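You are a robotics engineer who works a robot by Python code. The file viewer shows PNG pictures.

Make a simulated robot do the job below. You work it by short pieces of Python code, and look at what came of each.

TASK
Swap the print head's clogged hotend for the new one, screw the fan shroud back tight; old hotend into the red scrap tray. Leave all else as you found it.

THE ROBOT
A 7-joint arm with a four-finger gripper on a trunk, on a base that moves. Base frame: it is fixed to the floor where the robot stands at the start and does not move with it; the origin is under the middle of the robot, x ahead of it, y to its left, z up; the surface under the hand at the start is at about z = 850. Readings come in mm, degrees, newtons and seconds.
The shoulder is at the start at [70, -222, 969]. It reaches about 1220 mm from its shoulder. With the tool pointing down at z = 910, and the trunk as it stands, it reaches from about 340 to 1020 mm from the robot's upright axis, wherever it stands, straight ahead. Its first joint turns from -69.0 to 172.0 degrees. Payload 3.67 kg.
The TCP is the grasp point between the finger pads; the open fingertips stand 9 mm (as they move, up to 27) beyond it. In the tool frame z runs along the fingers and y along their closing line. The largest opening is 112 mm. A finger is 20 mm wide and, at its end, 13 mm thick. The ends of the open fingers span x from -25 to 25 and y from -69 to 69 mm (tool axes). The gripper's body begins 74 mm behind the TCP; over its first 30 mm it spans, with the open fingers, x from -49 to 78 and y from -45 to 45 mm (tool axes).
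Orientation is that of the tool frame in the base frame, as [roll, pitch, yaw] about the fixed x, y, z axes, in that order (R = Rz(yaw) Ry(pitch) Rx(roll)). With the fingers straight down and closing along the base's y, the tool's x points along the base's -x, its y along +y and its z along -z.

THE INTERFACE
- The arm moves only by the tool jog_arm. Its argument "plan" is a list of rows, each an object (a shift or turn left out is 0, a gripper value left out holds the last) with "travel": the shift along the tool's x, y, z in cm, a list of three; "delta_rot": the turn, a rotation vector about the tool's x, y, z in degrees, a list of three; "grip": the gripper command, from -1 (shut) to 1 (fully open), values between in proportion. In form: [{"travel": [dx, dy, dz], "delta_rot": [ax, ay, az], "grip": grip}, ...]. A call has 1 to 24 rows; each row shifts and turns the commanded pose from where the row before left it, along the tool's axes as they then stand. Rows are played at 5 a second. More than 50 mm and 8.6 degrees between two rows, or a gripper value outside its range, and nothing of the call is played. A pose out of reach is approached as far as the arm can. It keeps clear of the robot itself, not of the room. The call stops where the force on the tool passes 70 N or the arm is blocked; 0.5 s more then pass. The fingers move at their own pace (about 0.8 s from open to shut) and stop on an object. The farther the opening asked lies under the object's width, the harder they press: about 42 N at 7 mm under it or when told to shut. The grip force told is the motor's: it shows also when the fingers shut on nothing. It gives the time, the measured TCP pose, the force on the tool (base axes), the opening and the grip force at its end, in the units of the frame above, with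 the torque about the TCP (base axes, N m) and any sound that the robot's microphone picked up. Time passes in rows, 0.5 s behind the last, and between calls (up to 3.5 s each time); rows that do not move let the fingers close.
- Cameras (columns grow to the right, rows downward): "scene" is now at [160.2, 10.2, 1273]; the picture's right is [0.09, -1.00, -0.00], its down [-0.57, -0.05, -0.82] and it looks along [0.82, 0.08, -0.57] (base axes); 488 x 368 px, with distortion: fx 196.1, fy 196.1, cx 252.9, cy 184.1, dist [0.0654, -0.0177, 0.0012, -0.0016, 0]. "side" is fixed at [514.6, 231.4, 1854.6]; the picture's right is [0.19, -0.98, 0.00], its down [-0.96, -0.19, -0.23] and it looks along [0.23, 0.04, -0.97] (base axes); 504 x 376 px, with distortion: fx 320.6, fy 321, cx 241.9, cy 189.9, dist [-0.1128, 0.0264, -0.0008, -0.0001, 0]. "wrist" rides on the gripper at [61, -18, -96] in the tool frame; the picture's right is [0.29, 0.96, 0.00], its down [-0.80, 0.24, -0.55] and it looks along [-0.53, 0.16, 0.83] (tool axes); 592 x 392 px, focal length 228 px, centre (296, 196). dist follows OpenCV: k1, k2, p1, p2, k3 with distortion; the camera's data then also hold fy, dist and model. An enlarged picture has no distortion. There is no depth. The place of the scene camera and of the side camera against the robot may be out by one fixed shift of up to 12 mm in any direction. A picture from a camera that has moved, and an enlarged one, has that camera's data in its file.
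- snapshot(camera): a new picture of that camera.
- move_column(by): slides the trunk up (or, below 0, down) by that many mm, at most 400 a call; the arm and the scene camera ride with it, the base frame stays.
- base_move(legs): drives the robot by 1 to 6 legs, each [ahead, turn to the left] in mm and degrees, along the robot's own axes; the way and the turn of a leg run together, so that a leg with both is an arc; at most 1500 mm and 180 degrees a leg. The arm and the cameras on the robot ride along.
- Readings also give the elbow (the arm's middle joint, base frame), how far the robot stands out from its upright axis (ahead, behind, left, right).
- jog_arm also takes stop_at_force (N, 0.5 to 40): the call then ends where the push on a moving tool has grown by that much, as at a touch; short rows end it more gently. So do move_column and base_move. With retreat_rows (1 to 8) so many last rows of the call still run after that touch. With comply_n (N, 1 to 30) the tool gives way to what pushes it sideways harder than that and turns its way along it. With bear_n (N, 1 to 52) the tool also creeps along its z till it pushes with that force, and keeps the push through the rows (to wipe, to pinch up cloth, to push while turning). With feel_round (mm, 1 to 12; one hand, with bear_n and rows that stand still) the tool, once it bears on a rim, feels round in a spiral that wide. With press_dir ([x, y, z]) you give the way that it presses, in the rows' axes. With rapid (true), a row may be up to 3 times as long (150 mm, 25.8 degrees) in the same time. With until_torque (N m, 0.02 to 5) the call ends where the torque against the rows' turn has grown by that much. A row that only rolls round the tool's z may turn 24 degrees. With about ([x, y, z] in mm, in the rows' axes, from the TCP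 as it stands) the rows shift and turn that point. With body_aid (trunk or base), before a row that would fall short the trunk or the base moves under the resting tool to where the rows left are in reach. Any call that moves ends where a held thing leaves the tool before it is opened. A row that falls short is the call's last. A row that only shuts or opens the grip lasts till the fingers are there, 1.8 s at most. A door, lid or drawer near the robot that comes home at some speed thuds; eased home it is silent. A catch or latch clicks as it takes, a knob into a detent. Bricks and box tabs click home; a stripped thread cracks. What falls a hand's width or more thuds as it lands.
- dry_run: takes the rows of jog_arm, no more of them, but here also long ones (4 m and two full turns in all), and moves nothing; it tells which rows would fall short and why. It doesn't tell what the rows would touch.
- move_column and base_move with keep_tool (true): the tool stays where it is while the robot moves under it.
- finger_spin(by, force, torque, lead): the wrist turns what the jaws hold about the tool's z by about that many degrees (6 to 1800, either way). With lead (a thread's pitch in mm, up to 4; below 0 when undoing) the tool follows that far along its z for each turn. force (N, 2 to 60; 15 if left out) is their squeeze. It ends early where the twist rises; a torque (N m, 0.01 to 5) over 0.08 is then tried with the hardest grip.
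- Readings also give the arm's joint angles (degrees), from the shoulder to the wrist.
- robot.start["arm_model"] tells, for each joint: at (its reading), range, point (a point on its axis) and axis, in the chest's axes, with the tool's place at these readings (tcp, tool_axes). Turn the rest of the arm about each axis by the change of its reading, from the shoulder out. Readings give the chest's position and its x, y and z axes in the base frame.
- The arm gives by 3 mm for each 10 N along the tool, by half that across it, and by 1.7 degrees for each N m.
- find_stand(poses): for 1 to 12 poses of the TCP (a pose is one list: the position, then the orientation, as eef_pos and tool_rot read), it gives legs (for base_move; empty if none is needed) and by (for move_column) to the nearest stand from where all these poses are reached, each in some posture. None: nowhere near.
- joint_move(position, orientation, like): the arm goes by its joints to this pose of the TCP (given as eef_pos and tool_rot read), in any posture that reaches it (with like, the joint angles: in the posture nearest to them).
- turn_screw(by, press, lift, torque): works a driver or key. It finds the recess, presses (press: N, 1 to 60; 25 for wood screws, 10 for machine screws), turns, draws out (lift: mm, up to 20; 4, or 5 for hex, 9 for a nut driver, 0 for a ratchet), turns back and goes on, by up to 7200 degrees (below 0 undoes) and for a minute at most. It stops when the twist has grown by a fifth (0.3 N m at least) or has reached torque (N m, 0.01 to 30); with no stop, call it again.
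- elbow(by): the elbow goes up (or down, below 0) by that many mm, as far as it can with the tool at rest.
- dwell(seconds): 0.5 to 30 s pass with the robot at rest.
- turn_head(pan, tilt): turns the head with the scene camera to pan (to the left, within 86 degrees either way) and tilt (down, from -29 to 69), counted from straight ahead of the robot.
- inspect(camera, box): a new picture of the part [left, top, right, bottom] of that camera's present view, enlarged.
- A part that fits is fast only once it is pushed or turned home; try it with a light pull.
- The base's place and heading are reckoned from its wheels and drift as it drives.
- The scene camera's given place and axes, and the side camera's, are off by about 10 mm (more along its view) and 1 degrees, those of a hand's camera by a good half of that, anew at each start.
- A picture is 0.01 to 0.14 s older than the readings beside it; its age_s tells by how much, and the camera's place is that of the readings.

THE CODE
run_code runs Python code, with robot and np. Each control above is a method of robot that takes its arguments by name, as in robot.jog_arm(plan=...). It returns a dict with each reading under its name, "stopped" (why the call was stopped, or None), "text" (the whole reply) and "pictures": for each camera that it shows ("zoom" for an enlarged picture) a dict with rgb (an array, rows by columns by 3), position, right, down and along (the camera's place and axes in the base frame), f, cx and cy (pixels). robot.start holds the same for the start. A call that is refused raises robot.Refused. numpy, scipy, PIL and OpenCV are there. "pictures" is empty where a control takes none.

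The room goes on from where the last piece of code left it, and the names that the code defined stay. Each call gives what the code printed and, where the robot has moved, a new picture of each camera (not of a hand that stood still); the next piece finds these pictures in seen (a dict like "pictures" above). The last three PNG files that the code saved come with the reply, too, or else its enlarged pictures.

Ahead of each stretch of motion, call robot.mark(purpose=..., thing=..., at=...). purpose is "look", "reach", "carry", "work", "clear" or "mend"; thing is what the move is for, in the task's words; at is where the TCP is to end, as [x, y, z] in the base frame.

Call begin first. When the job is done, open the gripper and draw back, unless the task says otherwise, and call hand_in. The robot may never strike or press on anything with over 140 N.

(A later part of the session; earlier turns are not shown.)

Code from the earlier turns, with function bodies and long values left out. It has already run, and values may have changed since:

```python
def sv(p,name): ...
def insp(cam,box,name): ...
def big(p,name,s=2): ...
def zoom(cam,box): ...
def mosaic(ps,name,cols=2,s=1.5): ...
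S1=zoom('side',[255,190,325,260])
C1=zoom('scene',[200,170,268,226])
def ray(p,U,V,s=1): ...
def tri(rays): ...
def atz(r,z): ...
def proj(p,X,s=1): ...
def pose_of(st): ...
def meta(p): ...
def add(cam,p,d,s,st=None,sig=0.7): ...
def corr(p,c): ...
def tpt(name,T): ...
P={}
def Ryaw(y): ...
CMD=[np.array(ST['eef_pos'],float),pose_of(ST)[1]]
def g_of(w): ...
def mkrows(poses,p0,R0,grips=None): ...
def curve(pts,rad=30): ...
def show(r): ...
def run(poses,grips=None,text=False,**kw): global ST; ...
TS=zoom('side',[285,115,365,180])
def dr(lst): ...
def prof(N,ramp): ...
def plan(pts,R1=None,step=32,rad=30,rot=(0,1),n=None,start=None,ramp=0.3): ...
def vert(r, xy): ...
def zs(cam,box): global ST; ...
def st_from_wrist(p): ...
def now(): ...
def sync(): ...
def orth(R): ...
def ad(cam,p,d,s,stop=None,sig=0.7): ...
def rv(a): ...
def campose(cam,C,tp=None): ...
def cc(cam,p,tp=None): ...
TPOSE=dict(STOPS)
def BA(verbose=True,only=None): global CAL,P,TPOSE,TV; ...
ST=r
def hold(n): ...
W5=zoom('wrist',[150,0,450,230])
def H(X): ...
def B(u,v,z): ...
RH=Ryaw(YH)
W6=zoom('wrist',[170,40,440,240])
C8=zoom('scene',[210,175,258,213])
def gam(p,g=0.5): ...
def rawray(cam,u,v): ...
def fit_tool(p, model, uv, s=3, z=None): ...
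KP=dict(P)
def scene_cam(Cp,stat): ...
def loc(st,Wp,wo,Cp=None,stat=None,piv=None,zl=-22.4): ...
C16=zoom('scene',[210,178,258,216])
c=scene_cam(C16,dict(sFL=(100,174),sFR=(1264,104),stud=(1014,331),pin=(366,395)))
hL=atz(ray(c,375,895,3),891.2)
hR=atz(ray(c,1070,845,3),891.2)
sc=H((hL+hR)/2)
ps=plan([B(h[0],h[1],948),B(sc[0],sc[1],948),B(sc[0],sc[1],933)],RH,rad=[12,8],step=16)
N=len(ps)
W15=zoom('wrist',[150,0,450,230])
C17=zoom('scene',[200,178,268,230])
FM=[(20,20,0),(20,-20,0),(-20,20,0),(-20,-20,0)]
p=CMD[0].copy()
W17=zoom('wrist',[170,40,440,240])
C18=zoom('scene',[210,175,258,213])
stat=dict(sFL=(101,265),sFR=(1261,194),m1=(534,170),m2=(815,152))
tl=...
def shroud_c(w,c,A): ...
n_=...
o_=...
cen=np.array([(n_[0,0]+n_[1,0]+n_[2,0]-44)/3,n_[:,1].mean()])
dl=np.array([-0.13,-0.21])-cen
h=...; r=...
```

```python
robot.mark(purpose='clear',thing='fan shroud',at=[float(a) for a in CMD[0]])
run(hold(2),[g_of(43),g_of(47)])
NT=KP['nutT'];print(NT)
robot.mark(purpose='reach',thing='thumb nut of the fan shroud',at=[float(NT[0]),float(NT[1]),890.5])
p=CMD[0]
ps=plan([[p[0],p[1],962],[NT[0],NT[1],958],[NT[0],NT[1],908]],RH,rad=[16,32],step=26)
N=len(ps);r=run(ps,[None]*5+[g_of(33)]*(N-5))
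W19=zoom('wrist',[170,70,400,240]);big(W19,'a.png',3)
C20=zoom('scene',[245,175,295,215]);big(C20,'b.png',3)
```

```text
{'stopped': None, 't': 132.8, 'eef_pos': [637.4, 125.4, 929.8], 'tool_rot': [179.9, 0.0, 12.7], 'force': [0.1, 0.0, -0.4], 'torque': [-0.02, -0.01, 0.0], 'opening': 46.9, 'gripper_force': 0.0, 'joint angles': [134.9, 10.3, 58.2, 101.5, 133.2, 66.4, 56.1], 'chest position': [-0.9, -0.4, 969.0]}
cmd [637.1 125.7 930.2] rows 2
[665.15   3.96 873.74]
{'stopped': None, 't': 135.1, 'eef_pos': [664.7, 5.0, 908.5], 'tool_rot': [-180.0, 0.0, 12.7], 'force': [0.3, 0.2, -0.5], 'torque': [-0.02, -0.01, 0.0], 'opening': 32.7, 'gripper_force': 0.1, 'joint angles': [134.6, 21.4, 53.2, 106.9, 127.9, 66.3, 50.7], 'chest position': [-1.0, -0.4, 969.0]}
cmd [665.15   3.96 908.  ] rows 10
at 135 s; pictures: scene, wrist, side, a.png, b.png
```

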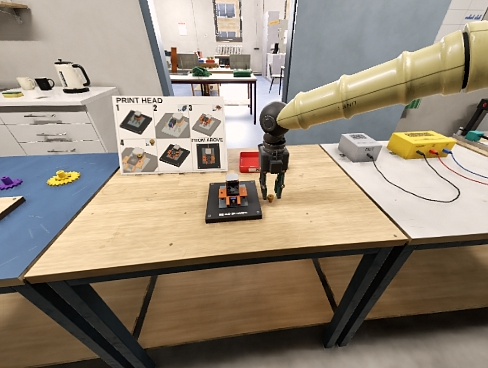

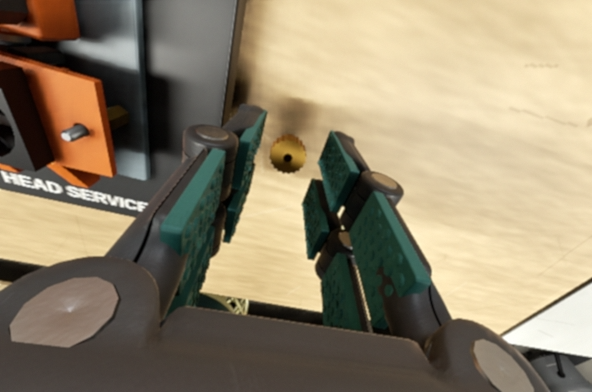

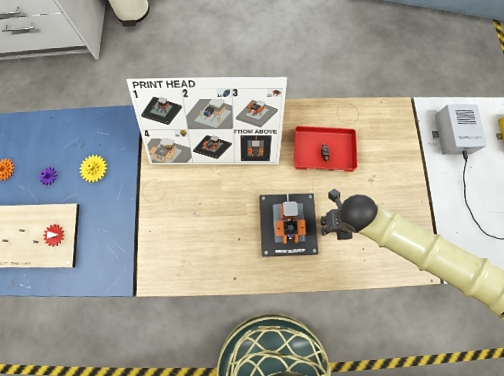

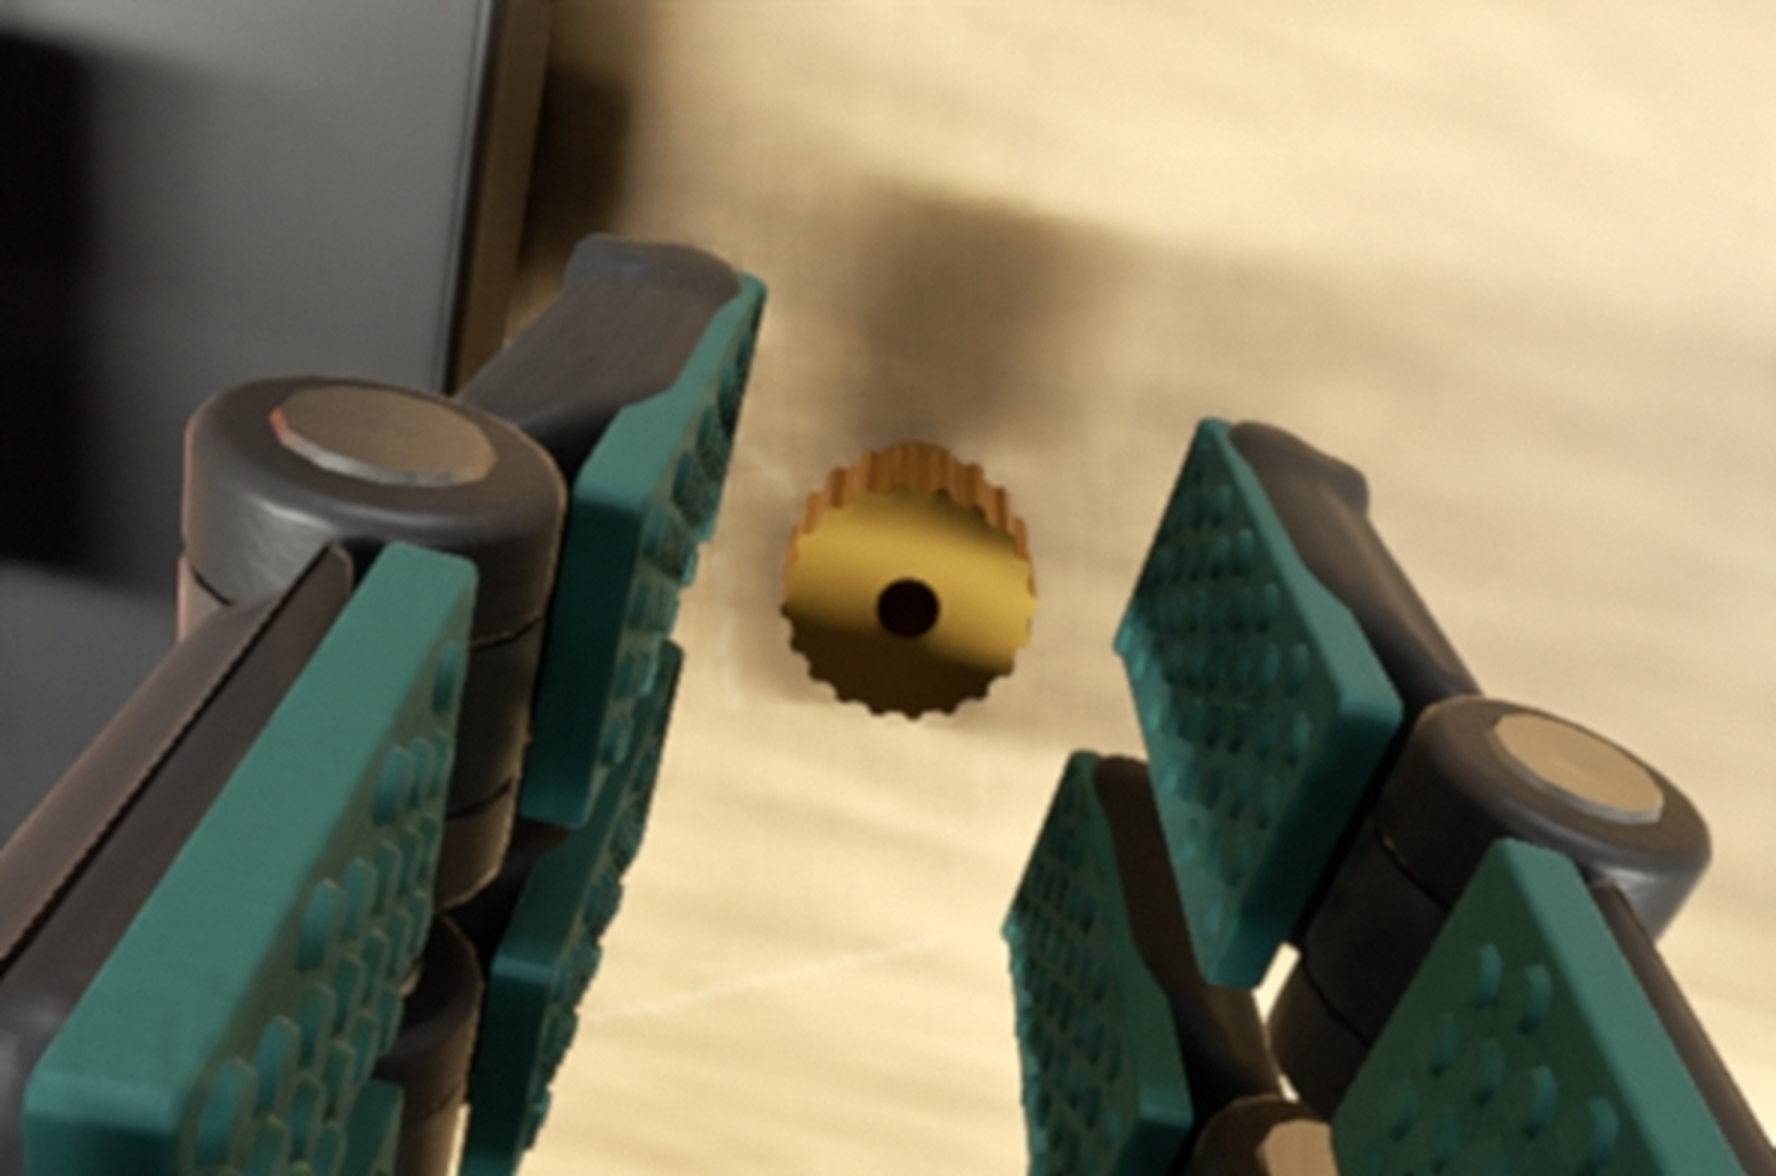

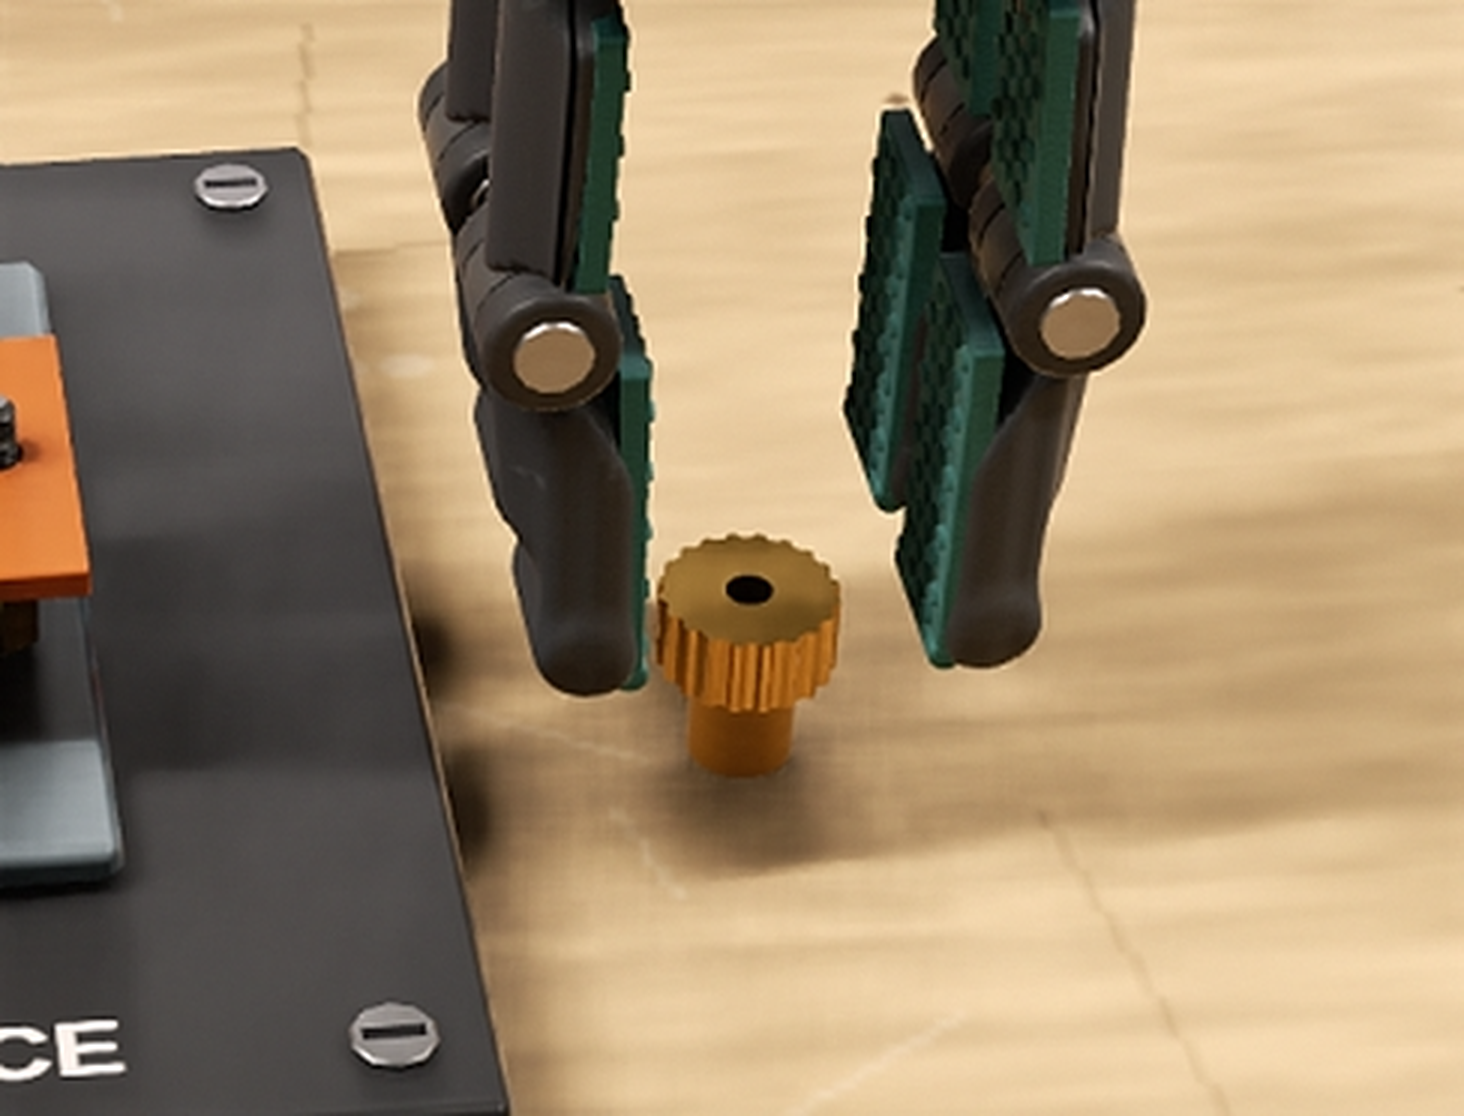

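```python
tl=loc(ST,W19,dict(nutT=(908,608)),C20,dict(nutT=(749,589),sFR=(231,185),sNR=(394,1032)),[(554,358),(1080,323)])
e=tl[1].T@(NT-tl[0]);print('nut in tool',e)
if np.linalg.norm(e[:2])<3:
    CMD[:]=[tl[0].copy(),tl[1].copy()]
    ps=plan([[NT[0],NT[1],900],[NT[0],NT[1],890.8]],tl[1],step=6)
    run(ps,[g_of(28)]*len(ps))
    r=run(hold(3),[g_of(23),g_of(18),g_of(11)])
    if 16<r['opening']<22:
        SP=(KP['stud']+KP['nut'])/2
        robot.mark(purpose='carry',thing='thumb nut of the fan shroud',at=[float(SP[0]),float(SP[1]),946.5])
        r=run(plan([[NT[0],NT[1],968],[SP[0],SP[1],970],[SP[0],SP[1],956]],RH,rad=[35,10],step=24))
    W20=zoom('wrist',[140,40,400,220]);big(gam(W20,.8),'a.png',3)
    C21=zoom('scene',[218,164,264,200]);big(gam(C21,.8),'b.png',3)
```

```text
loc [   0.34 -125.09  907.64] [-179.99   -0.01   12.71] res [-0.32 -0.26 -0.28 -0.2  -0.27  0.05  0.16 -0.06  0.14 -0.09 -0.7  -0.86  0.08]
nut in tool [ 0.44  0.47 33.9 ]
{'stopped': None, 't': 136.2, 'eef_pos': [666.0, 4.4, 891.0], 'tool_rot': [-179.9, 0.0, 12.8], 'force': [-0.3, 0.2, -0.2], 'torque': [0.01, 0.0, 0.01], 'opening': 28.2, 'gripper_force': 0.0, 'joint angles': [133.7, 21.2, 52.6, 107.2, 126.9, 65.0, 51.0], 'chest position': [-0.9, -0.5, 969.0]}
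cmd [665.15   3.96 890.8 ] rows 4
{'stopped': None, 't': 137.6, 'eef_pos': [665.6, 4.7, 890.5], 'tool_rot': [-179.8, 0.0, 12.8], 'force': [-0.2, 0.8, 0.6], 'torque': [0.0, -0.01, 0.01], 'opening': 18.3, 'gripper_force': 35.1, 'joint angles': [133.7, 21.3, 52.6, 107.2, 126.9, 65.0, 51.0], 'chest position': [-0.9, -0.5, 969.0]}
cmd [665.15   3.96 890.8 ] rows 3
{'stopped': None, 't': 140.1, 'eef_pos': [645.3, 91.3, 953.9], 'tool_rot': [-179.8, 0.0, 12.8], 'force': [0.6, 0.0, 0.3], 'torque': [-0.01, -0.02, 0.03], 'opening': 18.3, 'gripper_force': 35.0, 'joint angles': [135.9, 14.2, 58.4, 101.9, 133.0, 69.1, 53.9], 'chest position': [-1.0, -0.5, 969.0]}
cmd [644.37  91.81 956.  ] rows 10
at 140 s; pictures: scene, wrist, side, a.png, b.png
```

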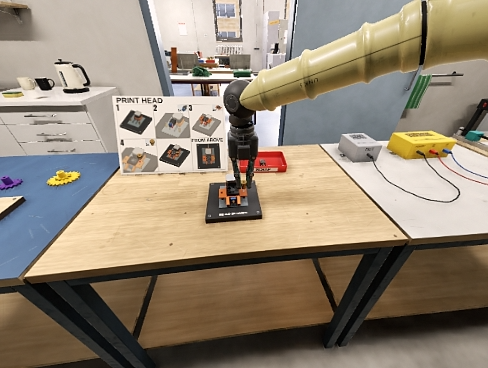

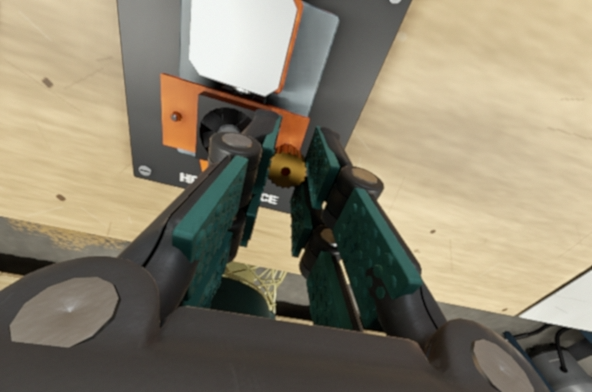

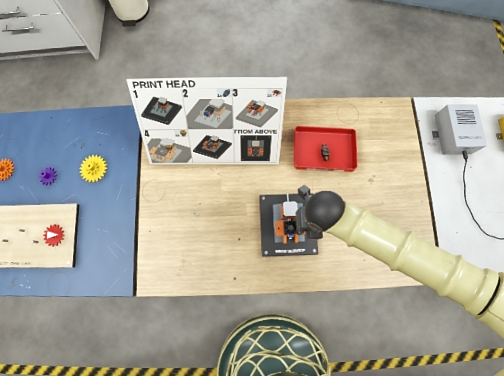

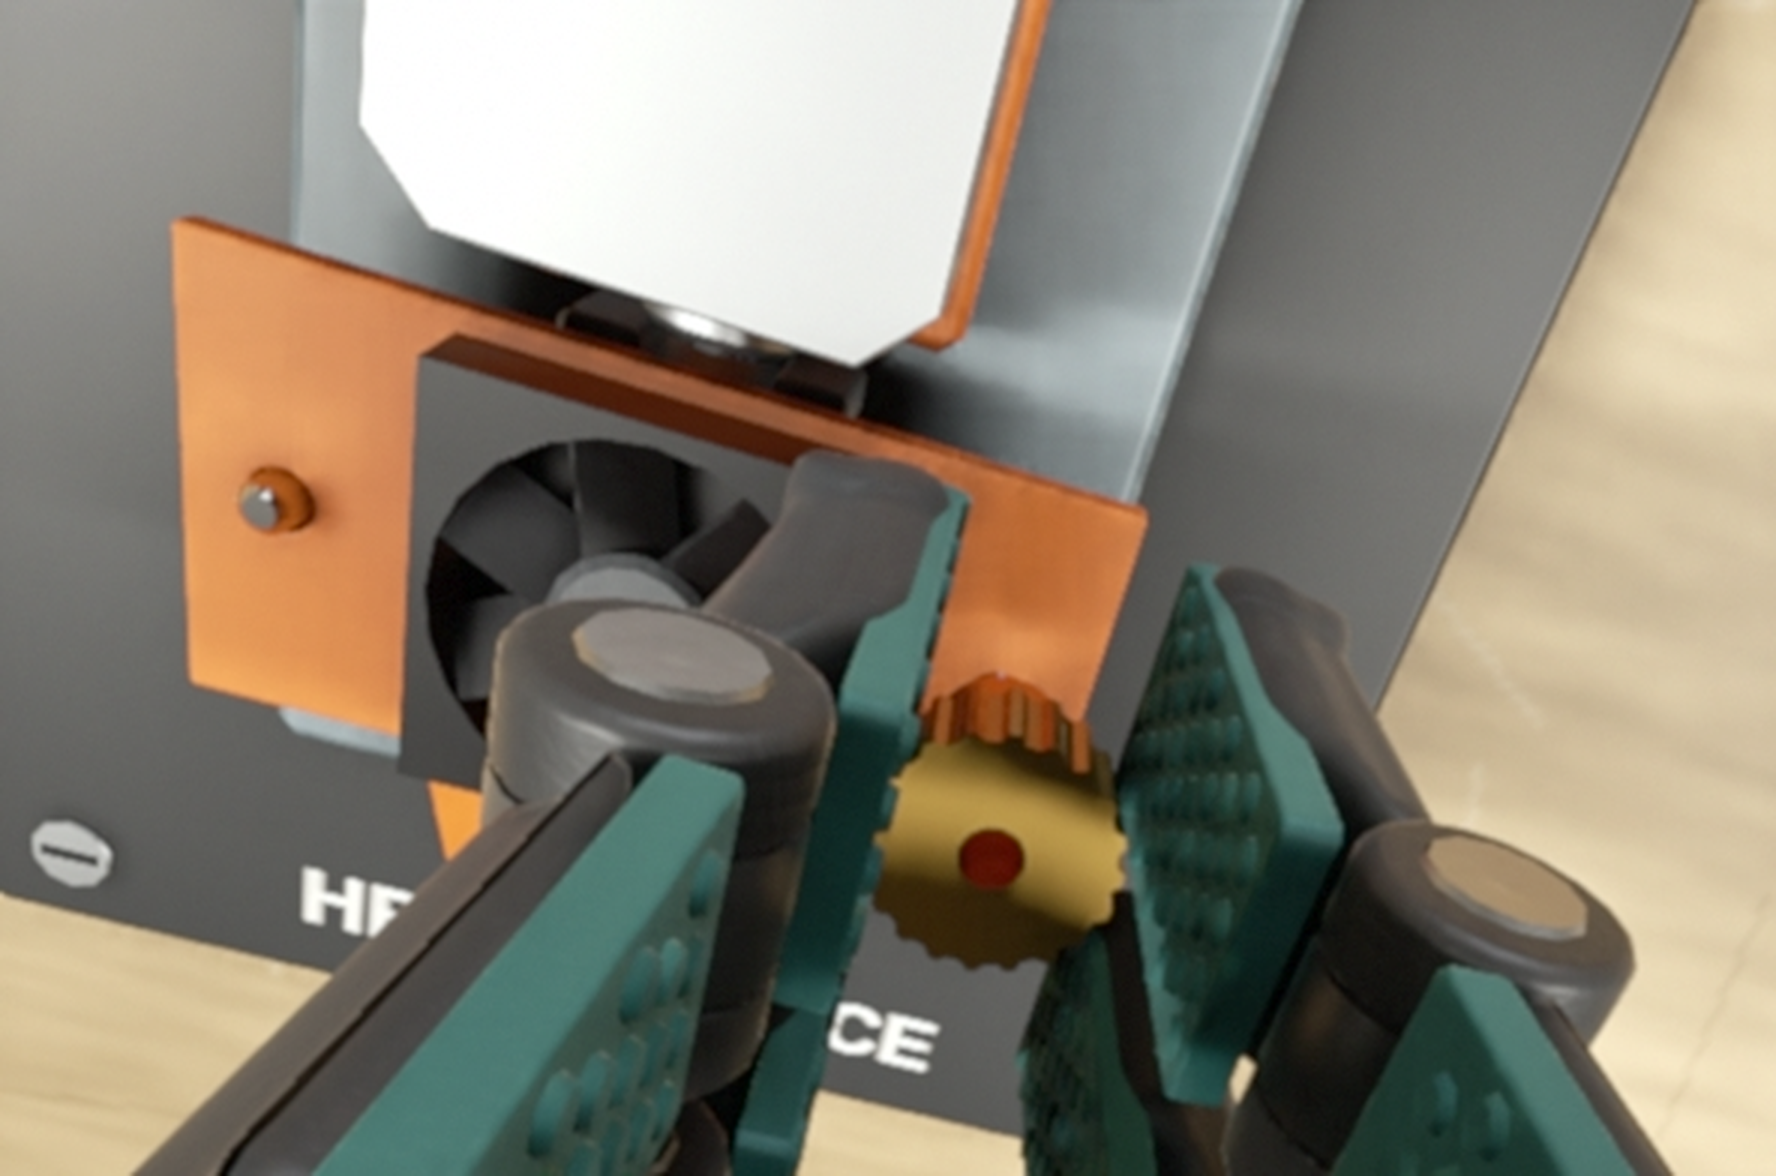

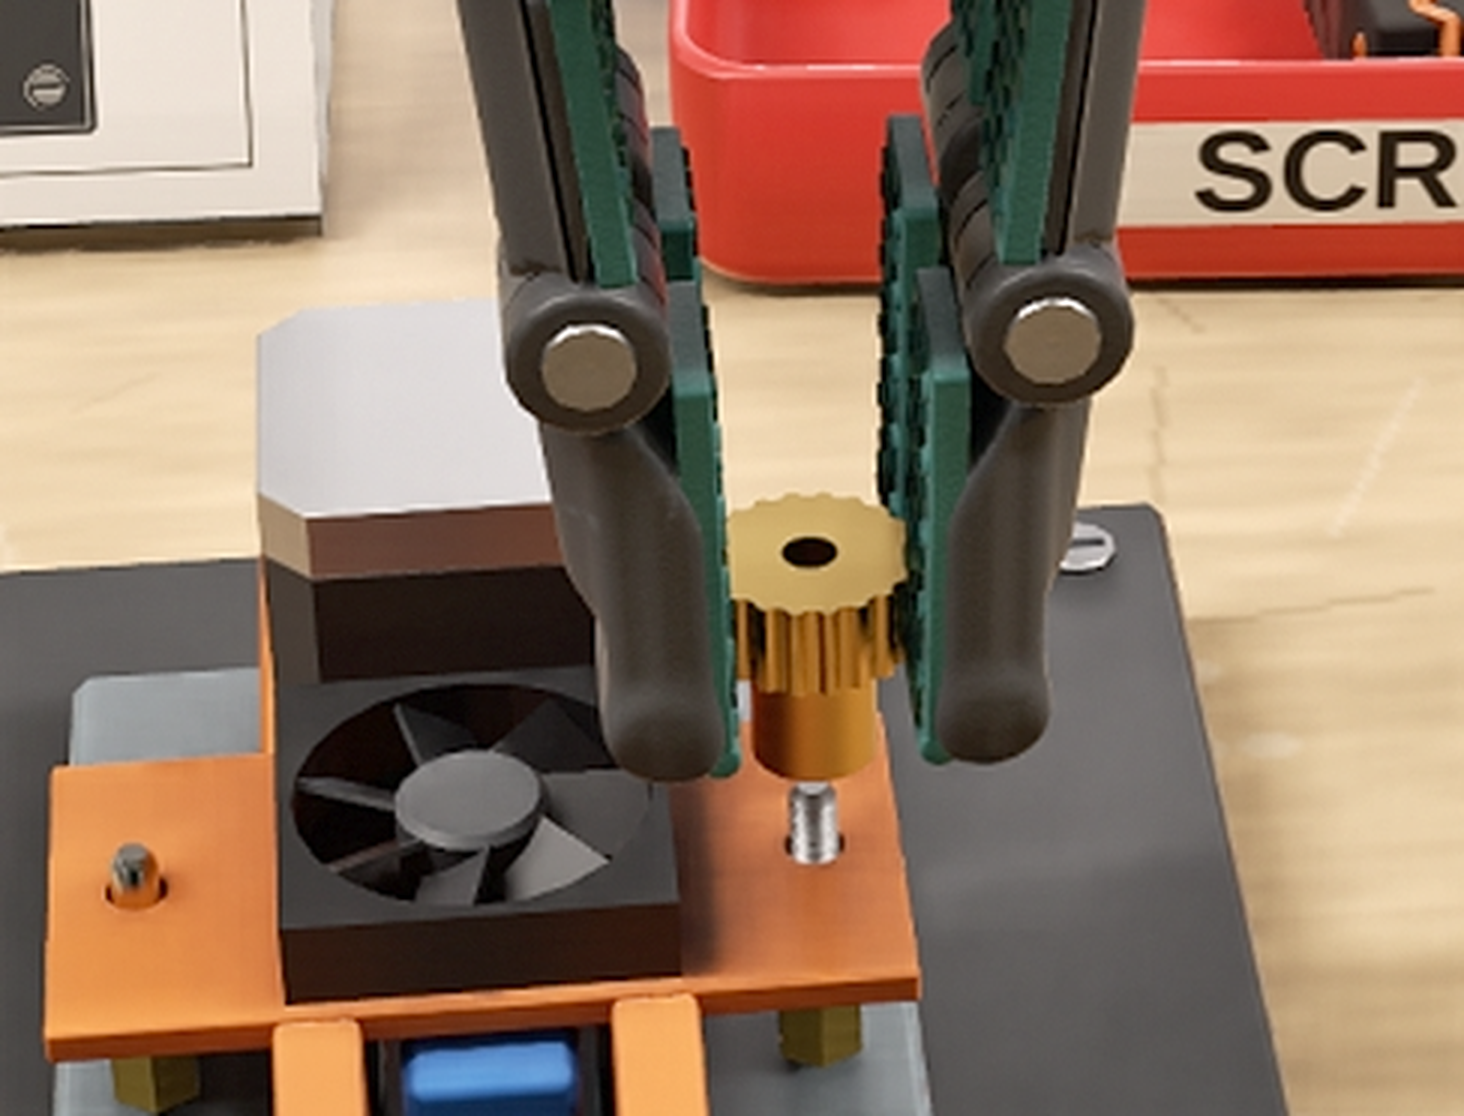

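```python
stat=dict(m1=(306,519),m6=(257,493),pin=(131,851))
tl=loc(ST,W20,dict(m1=(428,226),m2=(856,366),m3=(942,316),m6=(359,122),pin=(259,509),sNL=(70,854)),C21,stat,[(588,367),(1052,340)])
nt,e=tri([ray(cc('wrist',W20,tl),991,860,3),ray(scene_cam(C21,stat),809,551,3)]);ni=tl[1].T@(nt-tl[0])
nb=tl[0]+tl[1]@(ni+[0,0,24.3]);print('top',H(nt),e,'in tool',ni,'bottom',H(nb),'stud',H(SP))
dl=(SP-nb)[:2];print(dl)
if np.linalg.norm(dl)<2.5:
    CMD[:]=[tl[0].copy(),tl[1].copy()];q=tl[0][:2]+dl
    zz=[tl[0][2]-0.3,tl[0][2]-1]+list(np.arange(952.5,941,-1.2))
    r=run([(np.array([*q,z]),tl[1]) for z in zz],stop_at_force=4,text=True)
    C22=zoom('scene',[222,168,262,200]);big(gam(C22,.8),'b.png',3)
```

```text
loc [  1.36 -36.07 955.67] [-179.85    0.05   12.8 ] res [ 1.07  0.57 -0.47 -0.49 -0.98 -0.    0.49  0.43  0.06 -0.48 -0.02 -0.09  0.21  0.52  0.22  0.59 -0.62  0.41 -0.03  0.81  0.09  1.77 -0.31]
top [  0.99 -35.97 938.17] [0.028596997736020403, 0.02859699773597935] in tool [-0.36 -0.05 17.49] bottom [  0.97 -35.91 913.87] stud [ -0.25 -35.27 917.85]
[-1.32  0.36]
t: 142.5
eef_pos: [643.8, 91.4, 946.8]
tool_rot: [-179.8, 0.0, 12.7]
force: [-0.1, -0.1, 1.1]
torque: [0.02, -0.02, -0.02]
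opening: 18.3
gripper_force: 34.5
joint angles: [135.6, 14.1, 58.1, 102.5, 132.6, 68.3, 54.3]
elbow: [441.8, -318.3, 1322.0]
joints allow a turn about the tool's z of: [140.0, -240.0]
trunk travel left (down, up): [-417.0, 423.0]
robot x, y, heading: [0.7, -0.1, 0.0]
stands out: [725.0, 280.0, 300.0, 401.0]
chest position: [-1.0, -0.4, 969.0]
chest axes: [[1.0, 0.0, -0.0001], [0.0, 1.0, 0.0002], [0.0001, -0.0002, 1.0]]
head pan, tilt: [5.4, 34.8]
stopped in row 10: the force on the tool changed by as much as was asked; the commanded pose now lies on the row's line, as far along as the tool got
cmd [643.8  91.4 946.8] rows 12
at 142 s; pictures: scene, wrist, side, b.png
```

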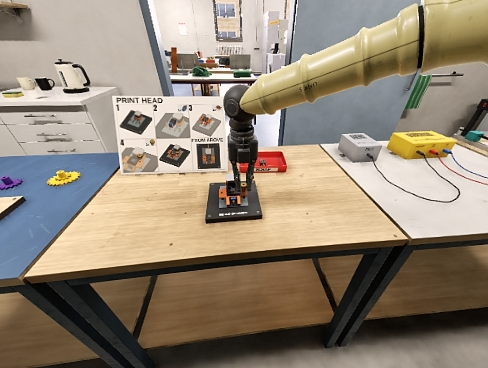

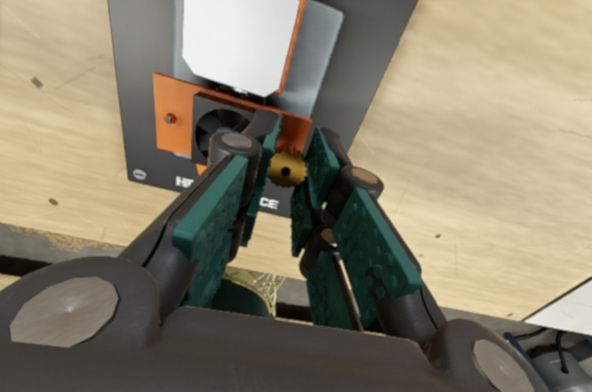

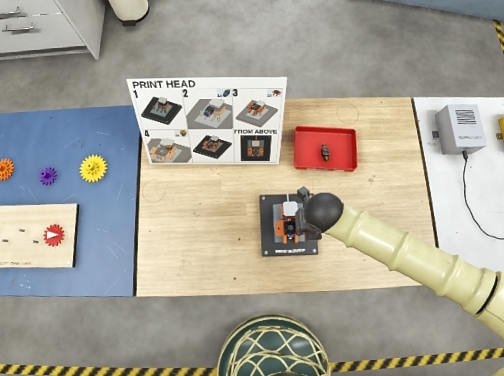

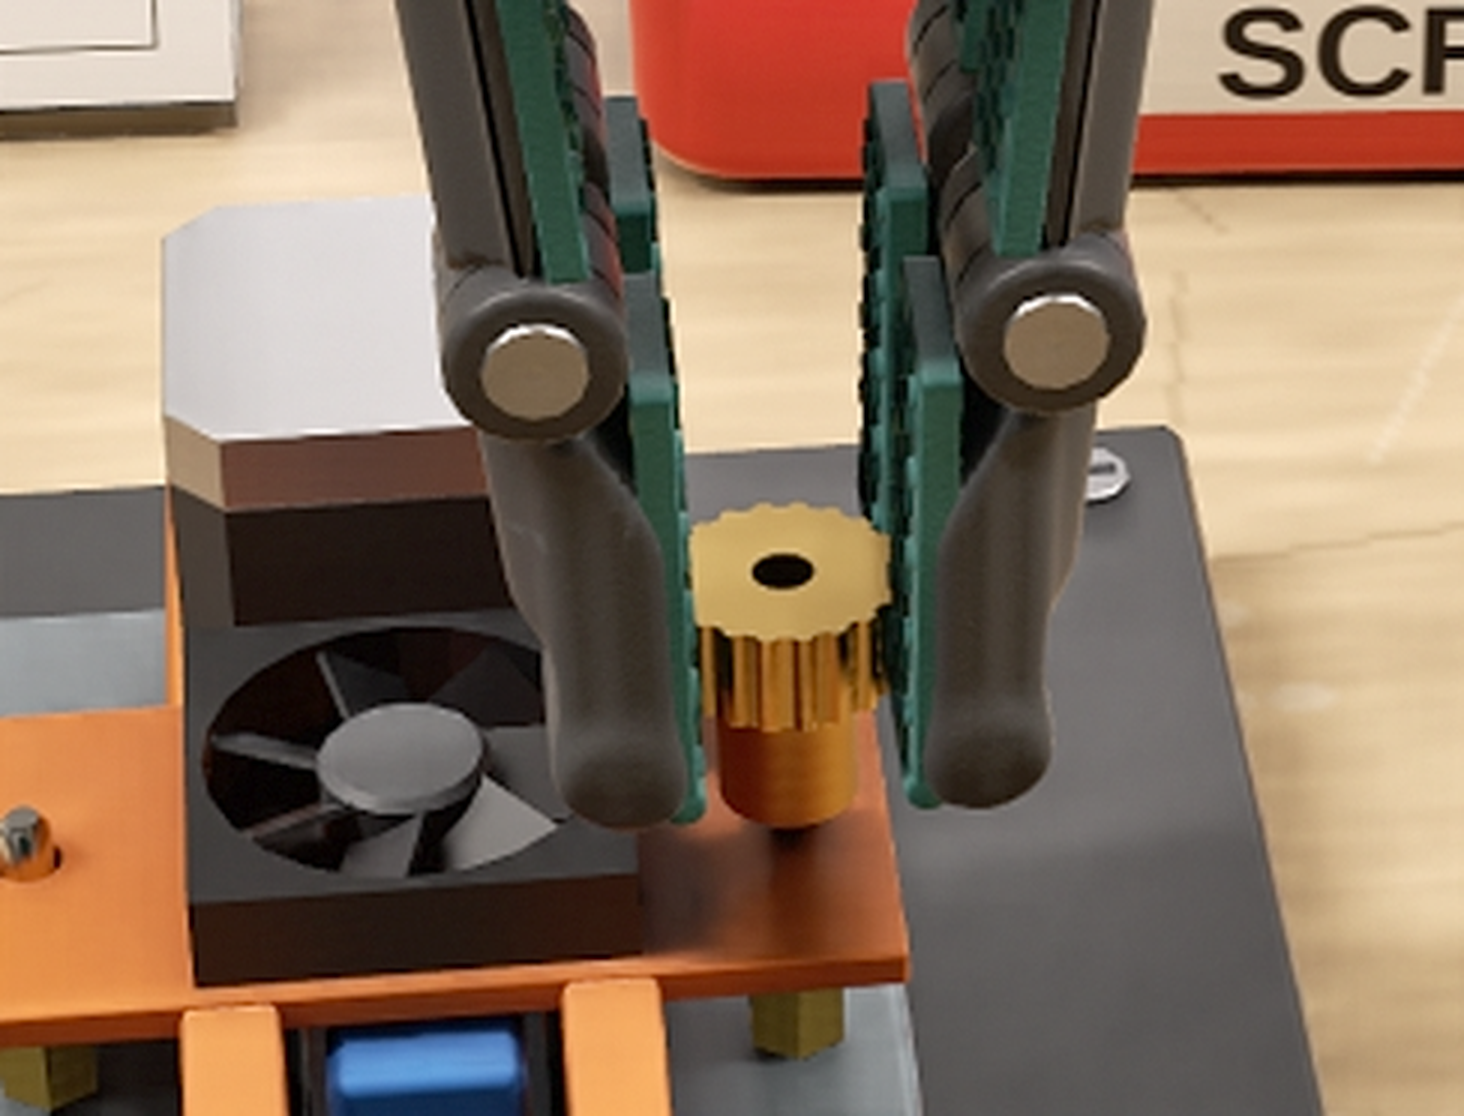

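```python
robot.mark(purpose='work',thing='thumb nut of the fan shroud',at=[644.0,91.6,943.6])
r=robot.finger_spin(by=660,force=20,lead=0.8);ST=r;print(r['text'])
C23=zoom('scene',[222,168,262,200]);big(gam(C23,.8),'b.png',3)
```

```text
t: 167.4
eef_pos: [643.8, 91.8, 944.8]
tool_rot: [179.9, 0.5, -107.6]
force: [-1.1, -0.1, 0.5]
mean force: [-0.09, -0.7, 0.32]
torque: [0.0, -0.03, -0.02]
opening: 27.8
gripper_force: 0.2
joint angles: [148.7, 3.1, 40.9, 102.7, 154.1, 56.8, 158.0]
elbow: [364.9, -227.3, 1399.0]
trunk travel left (down, up): [-417.0, 423.0]
robot x, y, heading: [0.7, -0.2, 0.0]
stands out: [711.0, 280.0, 300.0, 311.0]
chest position: [-1.0, -0.4, 969.0]
chest axes: [[1.0, 0.0002, -0.0002], [-0.0002, 1.0, 0.0002], [0.0002, -0.0002, 1.0]]
head pan, tilt: [5.4, 34.8]
fingers rolled: 660.0
strokes: 5
at 167 s; pictures: scene, wrist, side, b.png
```

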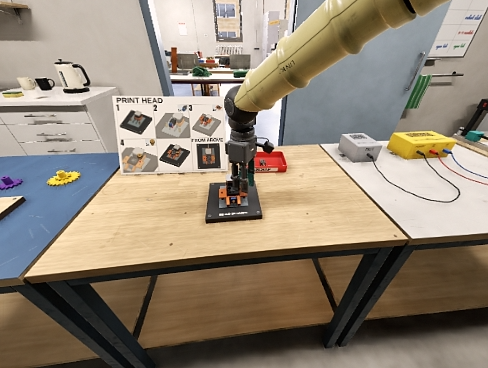

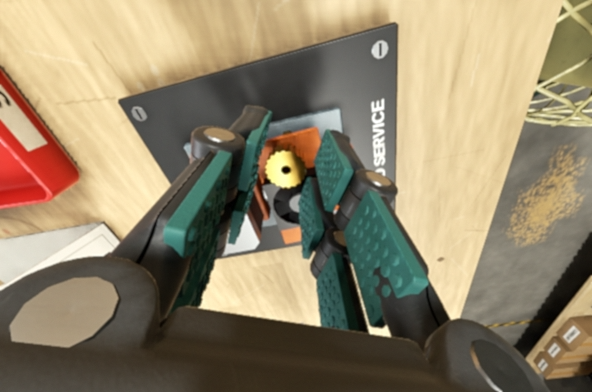

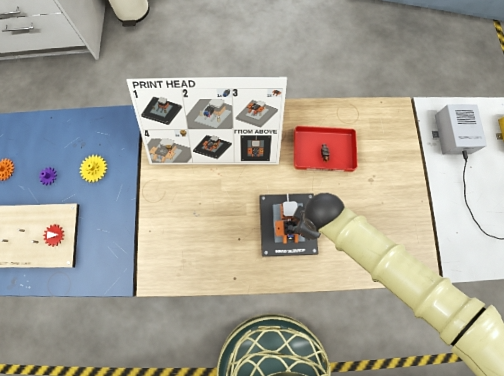

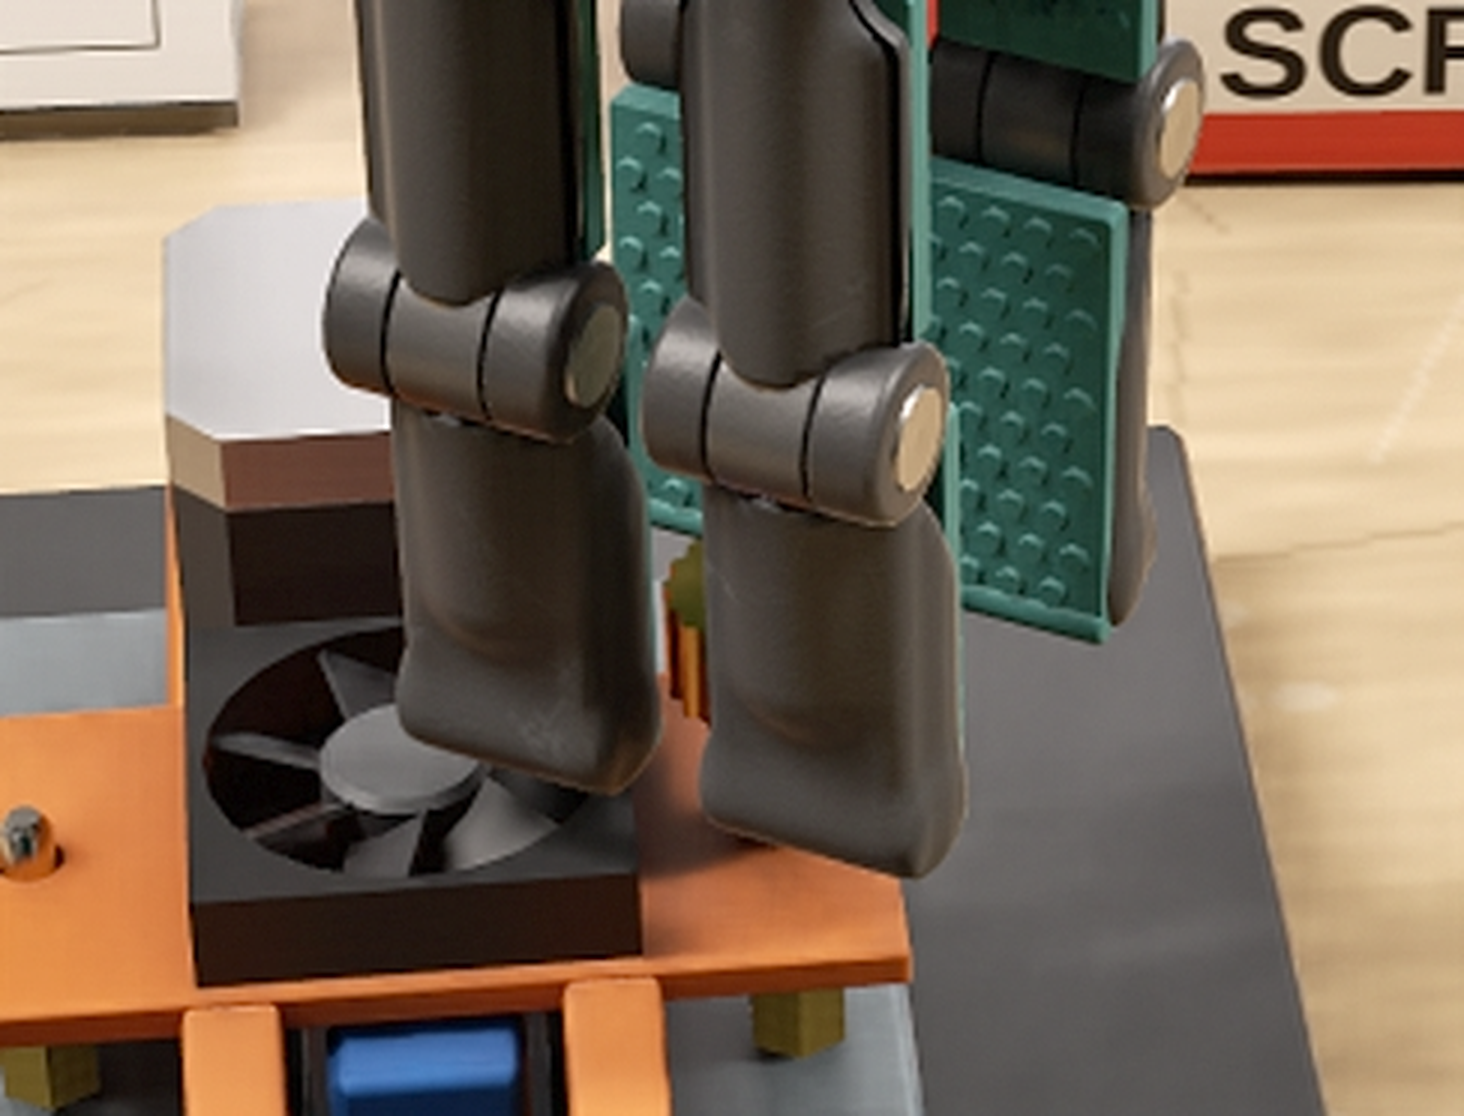

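```python
r=robot.finger_spin(by=1440,force=20,torque=0.35,lead=0.8);ST=r;print(r['text'])
C24=zoom('scene',[222,168,262,200]);big(gam(C24,.8),'b.png',3)
```

```text
t: 207.9
eef_pos: [643.9, 91.9, 943.9]
tool_rot: [-179.6, 0.2, 40.1]
force: [-0.5, 0.3, 0.0]
mean force: [-0.53, 0.48, 0.23]
torque: [-0.01, -0.01, 0.01]
opening: 27.4
gripper_force: 0.0
joint angles: [125.7, 18.6, 69.8, 102.4, 122.7, 77.2, 33.9]
elbow: [487.3, -354.2, 1252.5]
trunk travel left (down, up): [-417.0, 423.0]
robot x, y, heading: [0.7, -0.2, 0.0]
stands out: [701.0, 280.0, 300.0, 436.0]
chest position: [-0.9, -0.5, 969.0]
chest axes: [[1.0, 0.0, -0.0002], [0.0, 1.0, 0.0002], [0.0002, -0.0002, 1.0]]
head pan, tilt: [5.4, 34.8]
fingers rolled: 810.0
strokes: 7
stopped: the twist at the wrist rose to the torque asked for
at 208 s; pictures: scene, wrist, side, b.png
```

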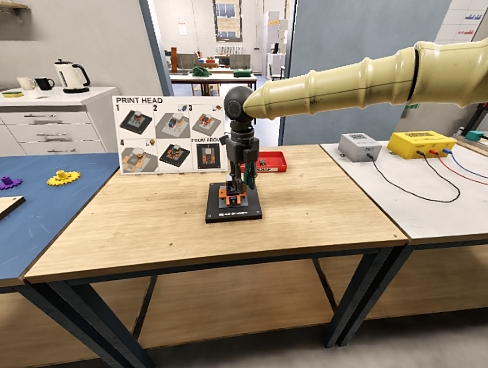

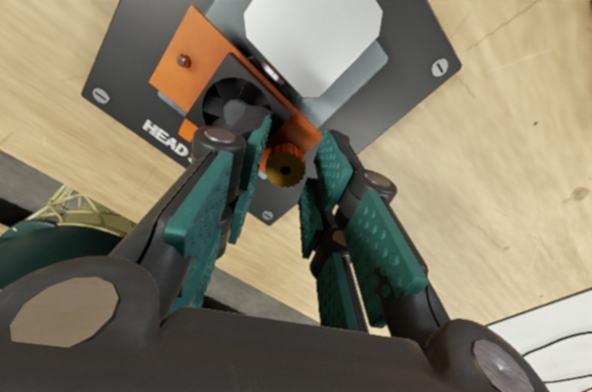

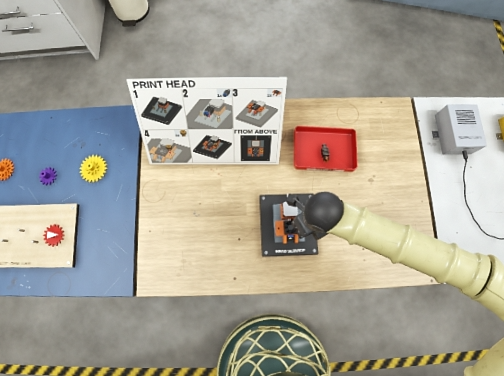

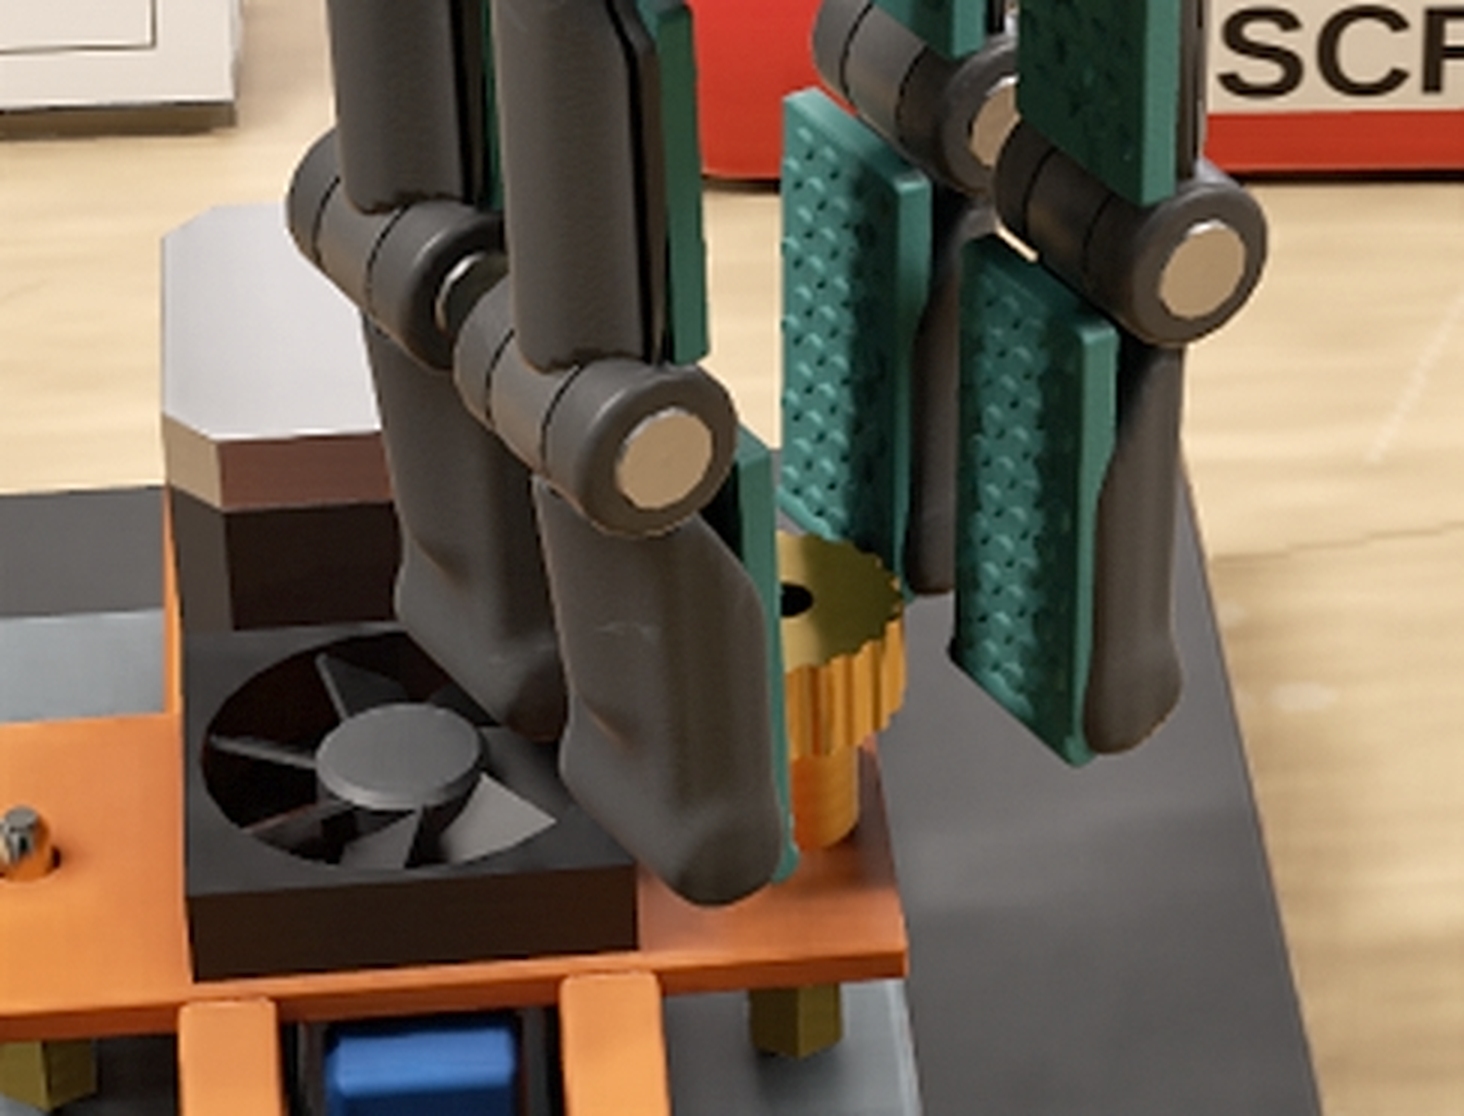

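```python
CMD[:]=list(pose_of(ST));p=CMD[0]
robot.mark(purpose='clear',thing='thumb nut of the fan shroud',at=[600,10,1080])
ps=plan([[p[0],p[1],1020],[600,10,1080]],rad=45,step=30)
N=len(ps);r=run(ps,[None]*3+[1.0]*(N-3))
S9=zoom('side',[255,190,325,260]);C25=zoom('scene',[200,170,268,226])
mosaic([C1,C25,S1,S9],'a.png',s=1.8)
mosaic([TS,zoom('side',[285,115,365,180])],'b.png',s=1.6)
```

```text
{'stopped': None, 't': 209.9, 'eef_pos': [602.2, 11.0, 1080.6], 'tool_rot': [-179.3, 0.3, 40.0], 'force': [0.0, 0.0, -0.4], 'torque': [0.02, -0.03, -0.01], 'opening': 111.6, 'gripper_force': 0.1, 'joint angles': [134.8, 27.8, 74.0, 104.6, 130.0, 87.6, 30.2], 'chest position': [-1.0, -0.5, 969.0]}
cmd [ 600.   10. 1080.] rows 8
at 210 s; pictures: scene, wrist, side, a.png, b.png
```

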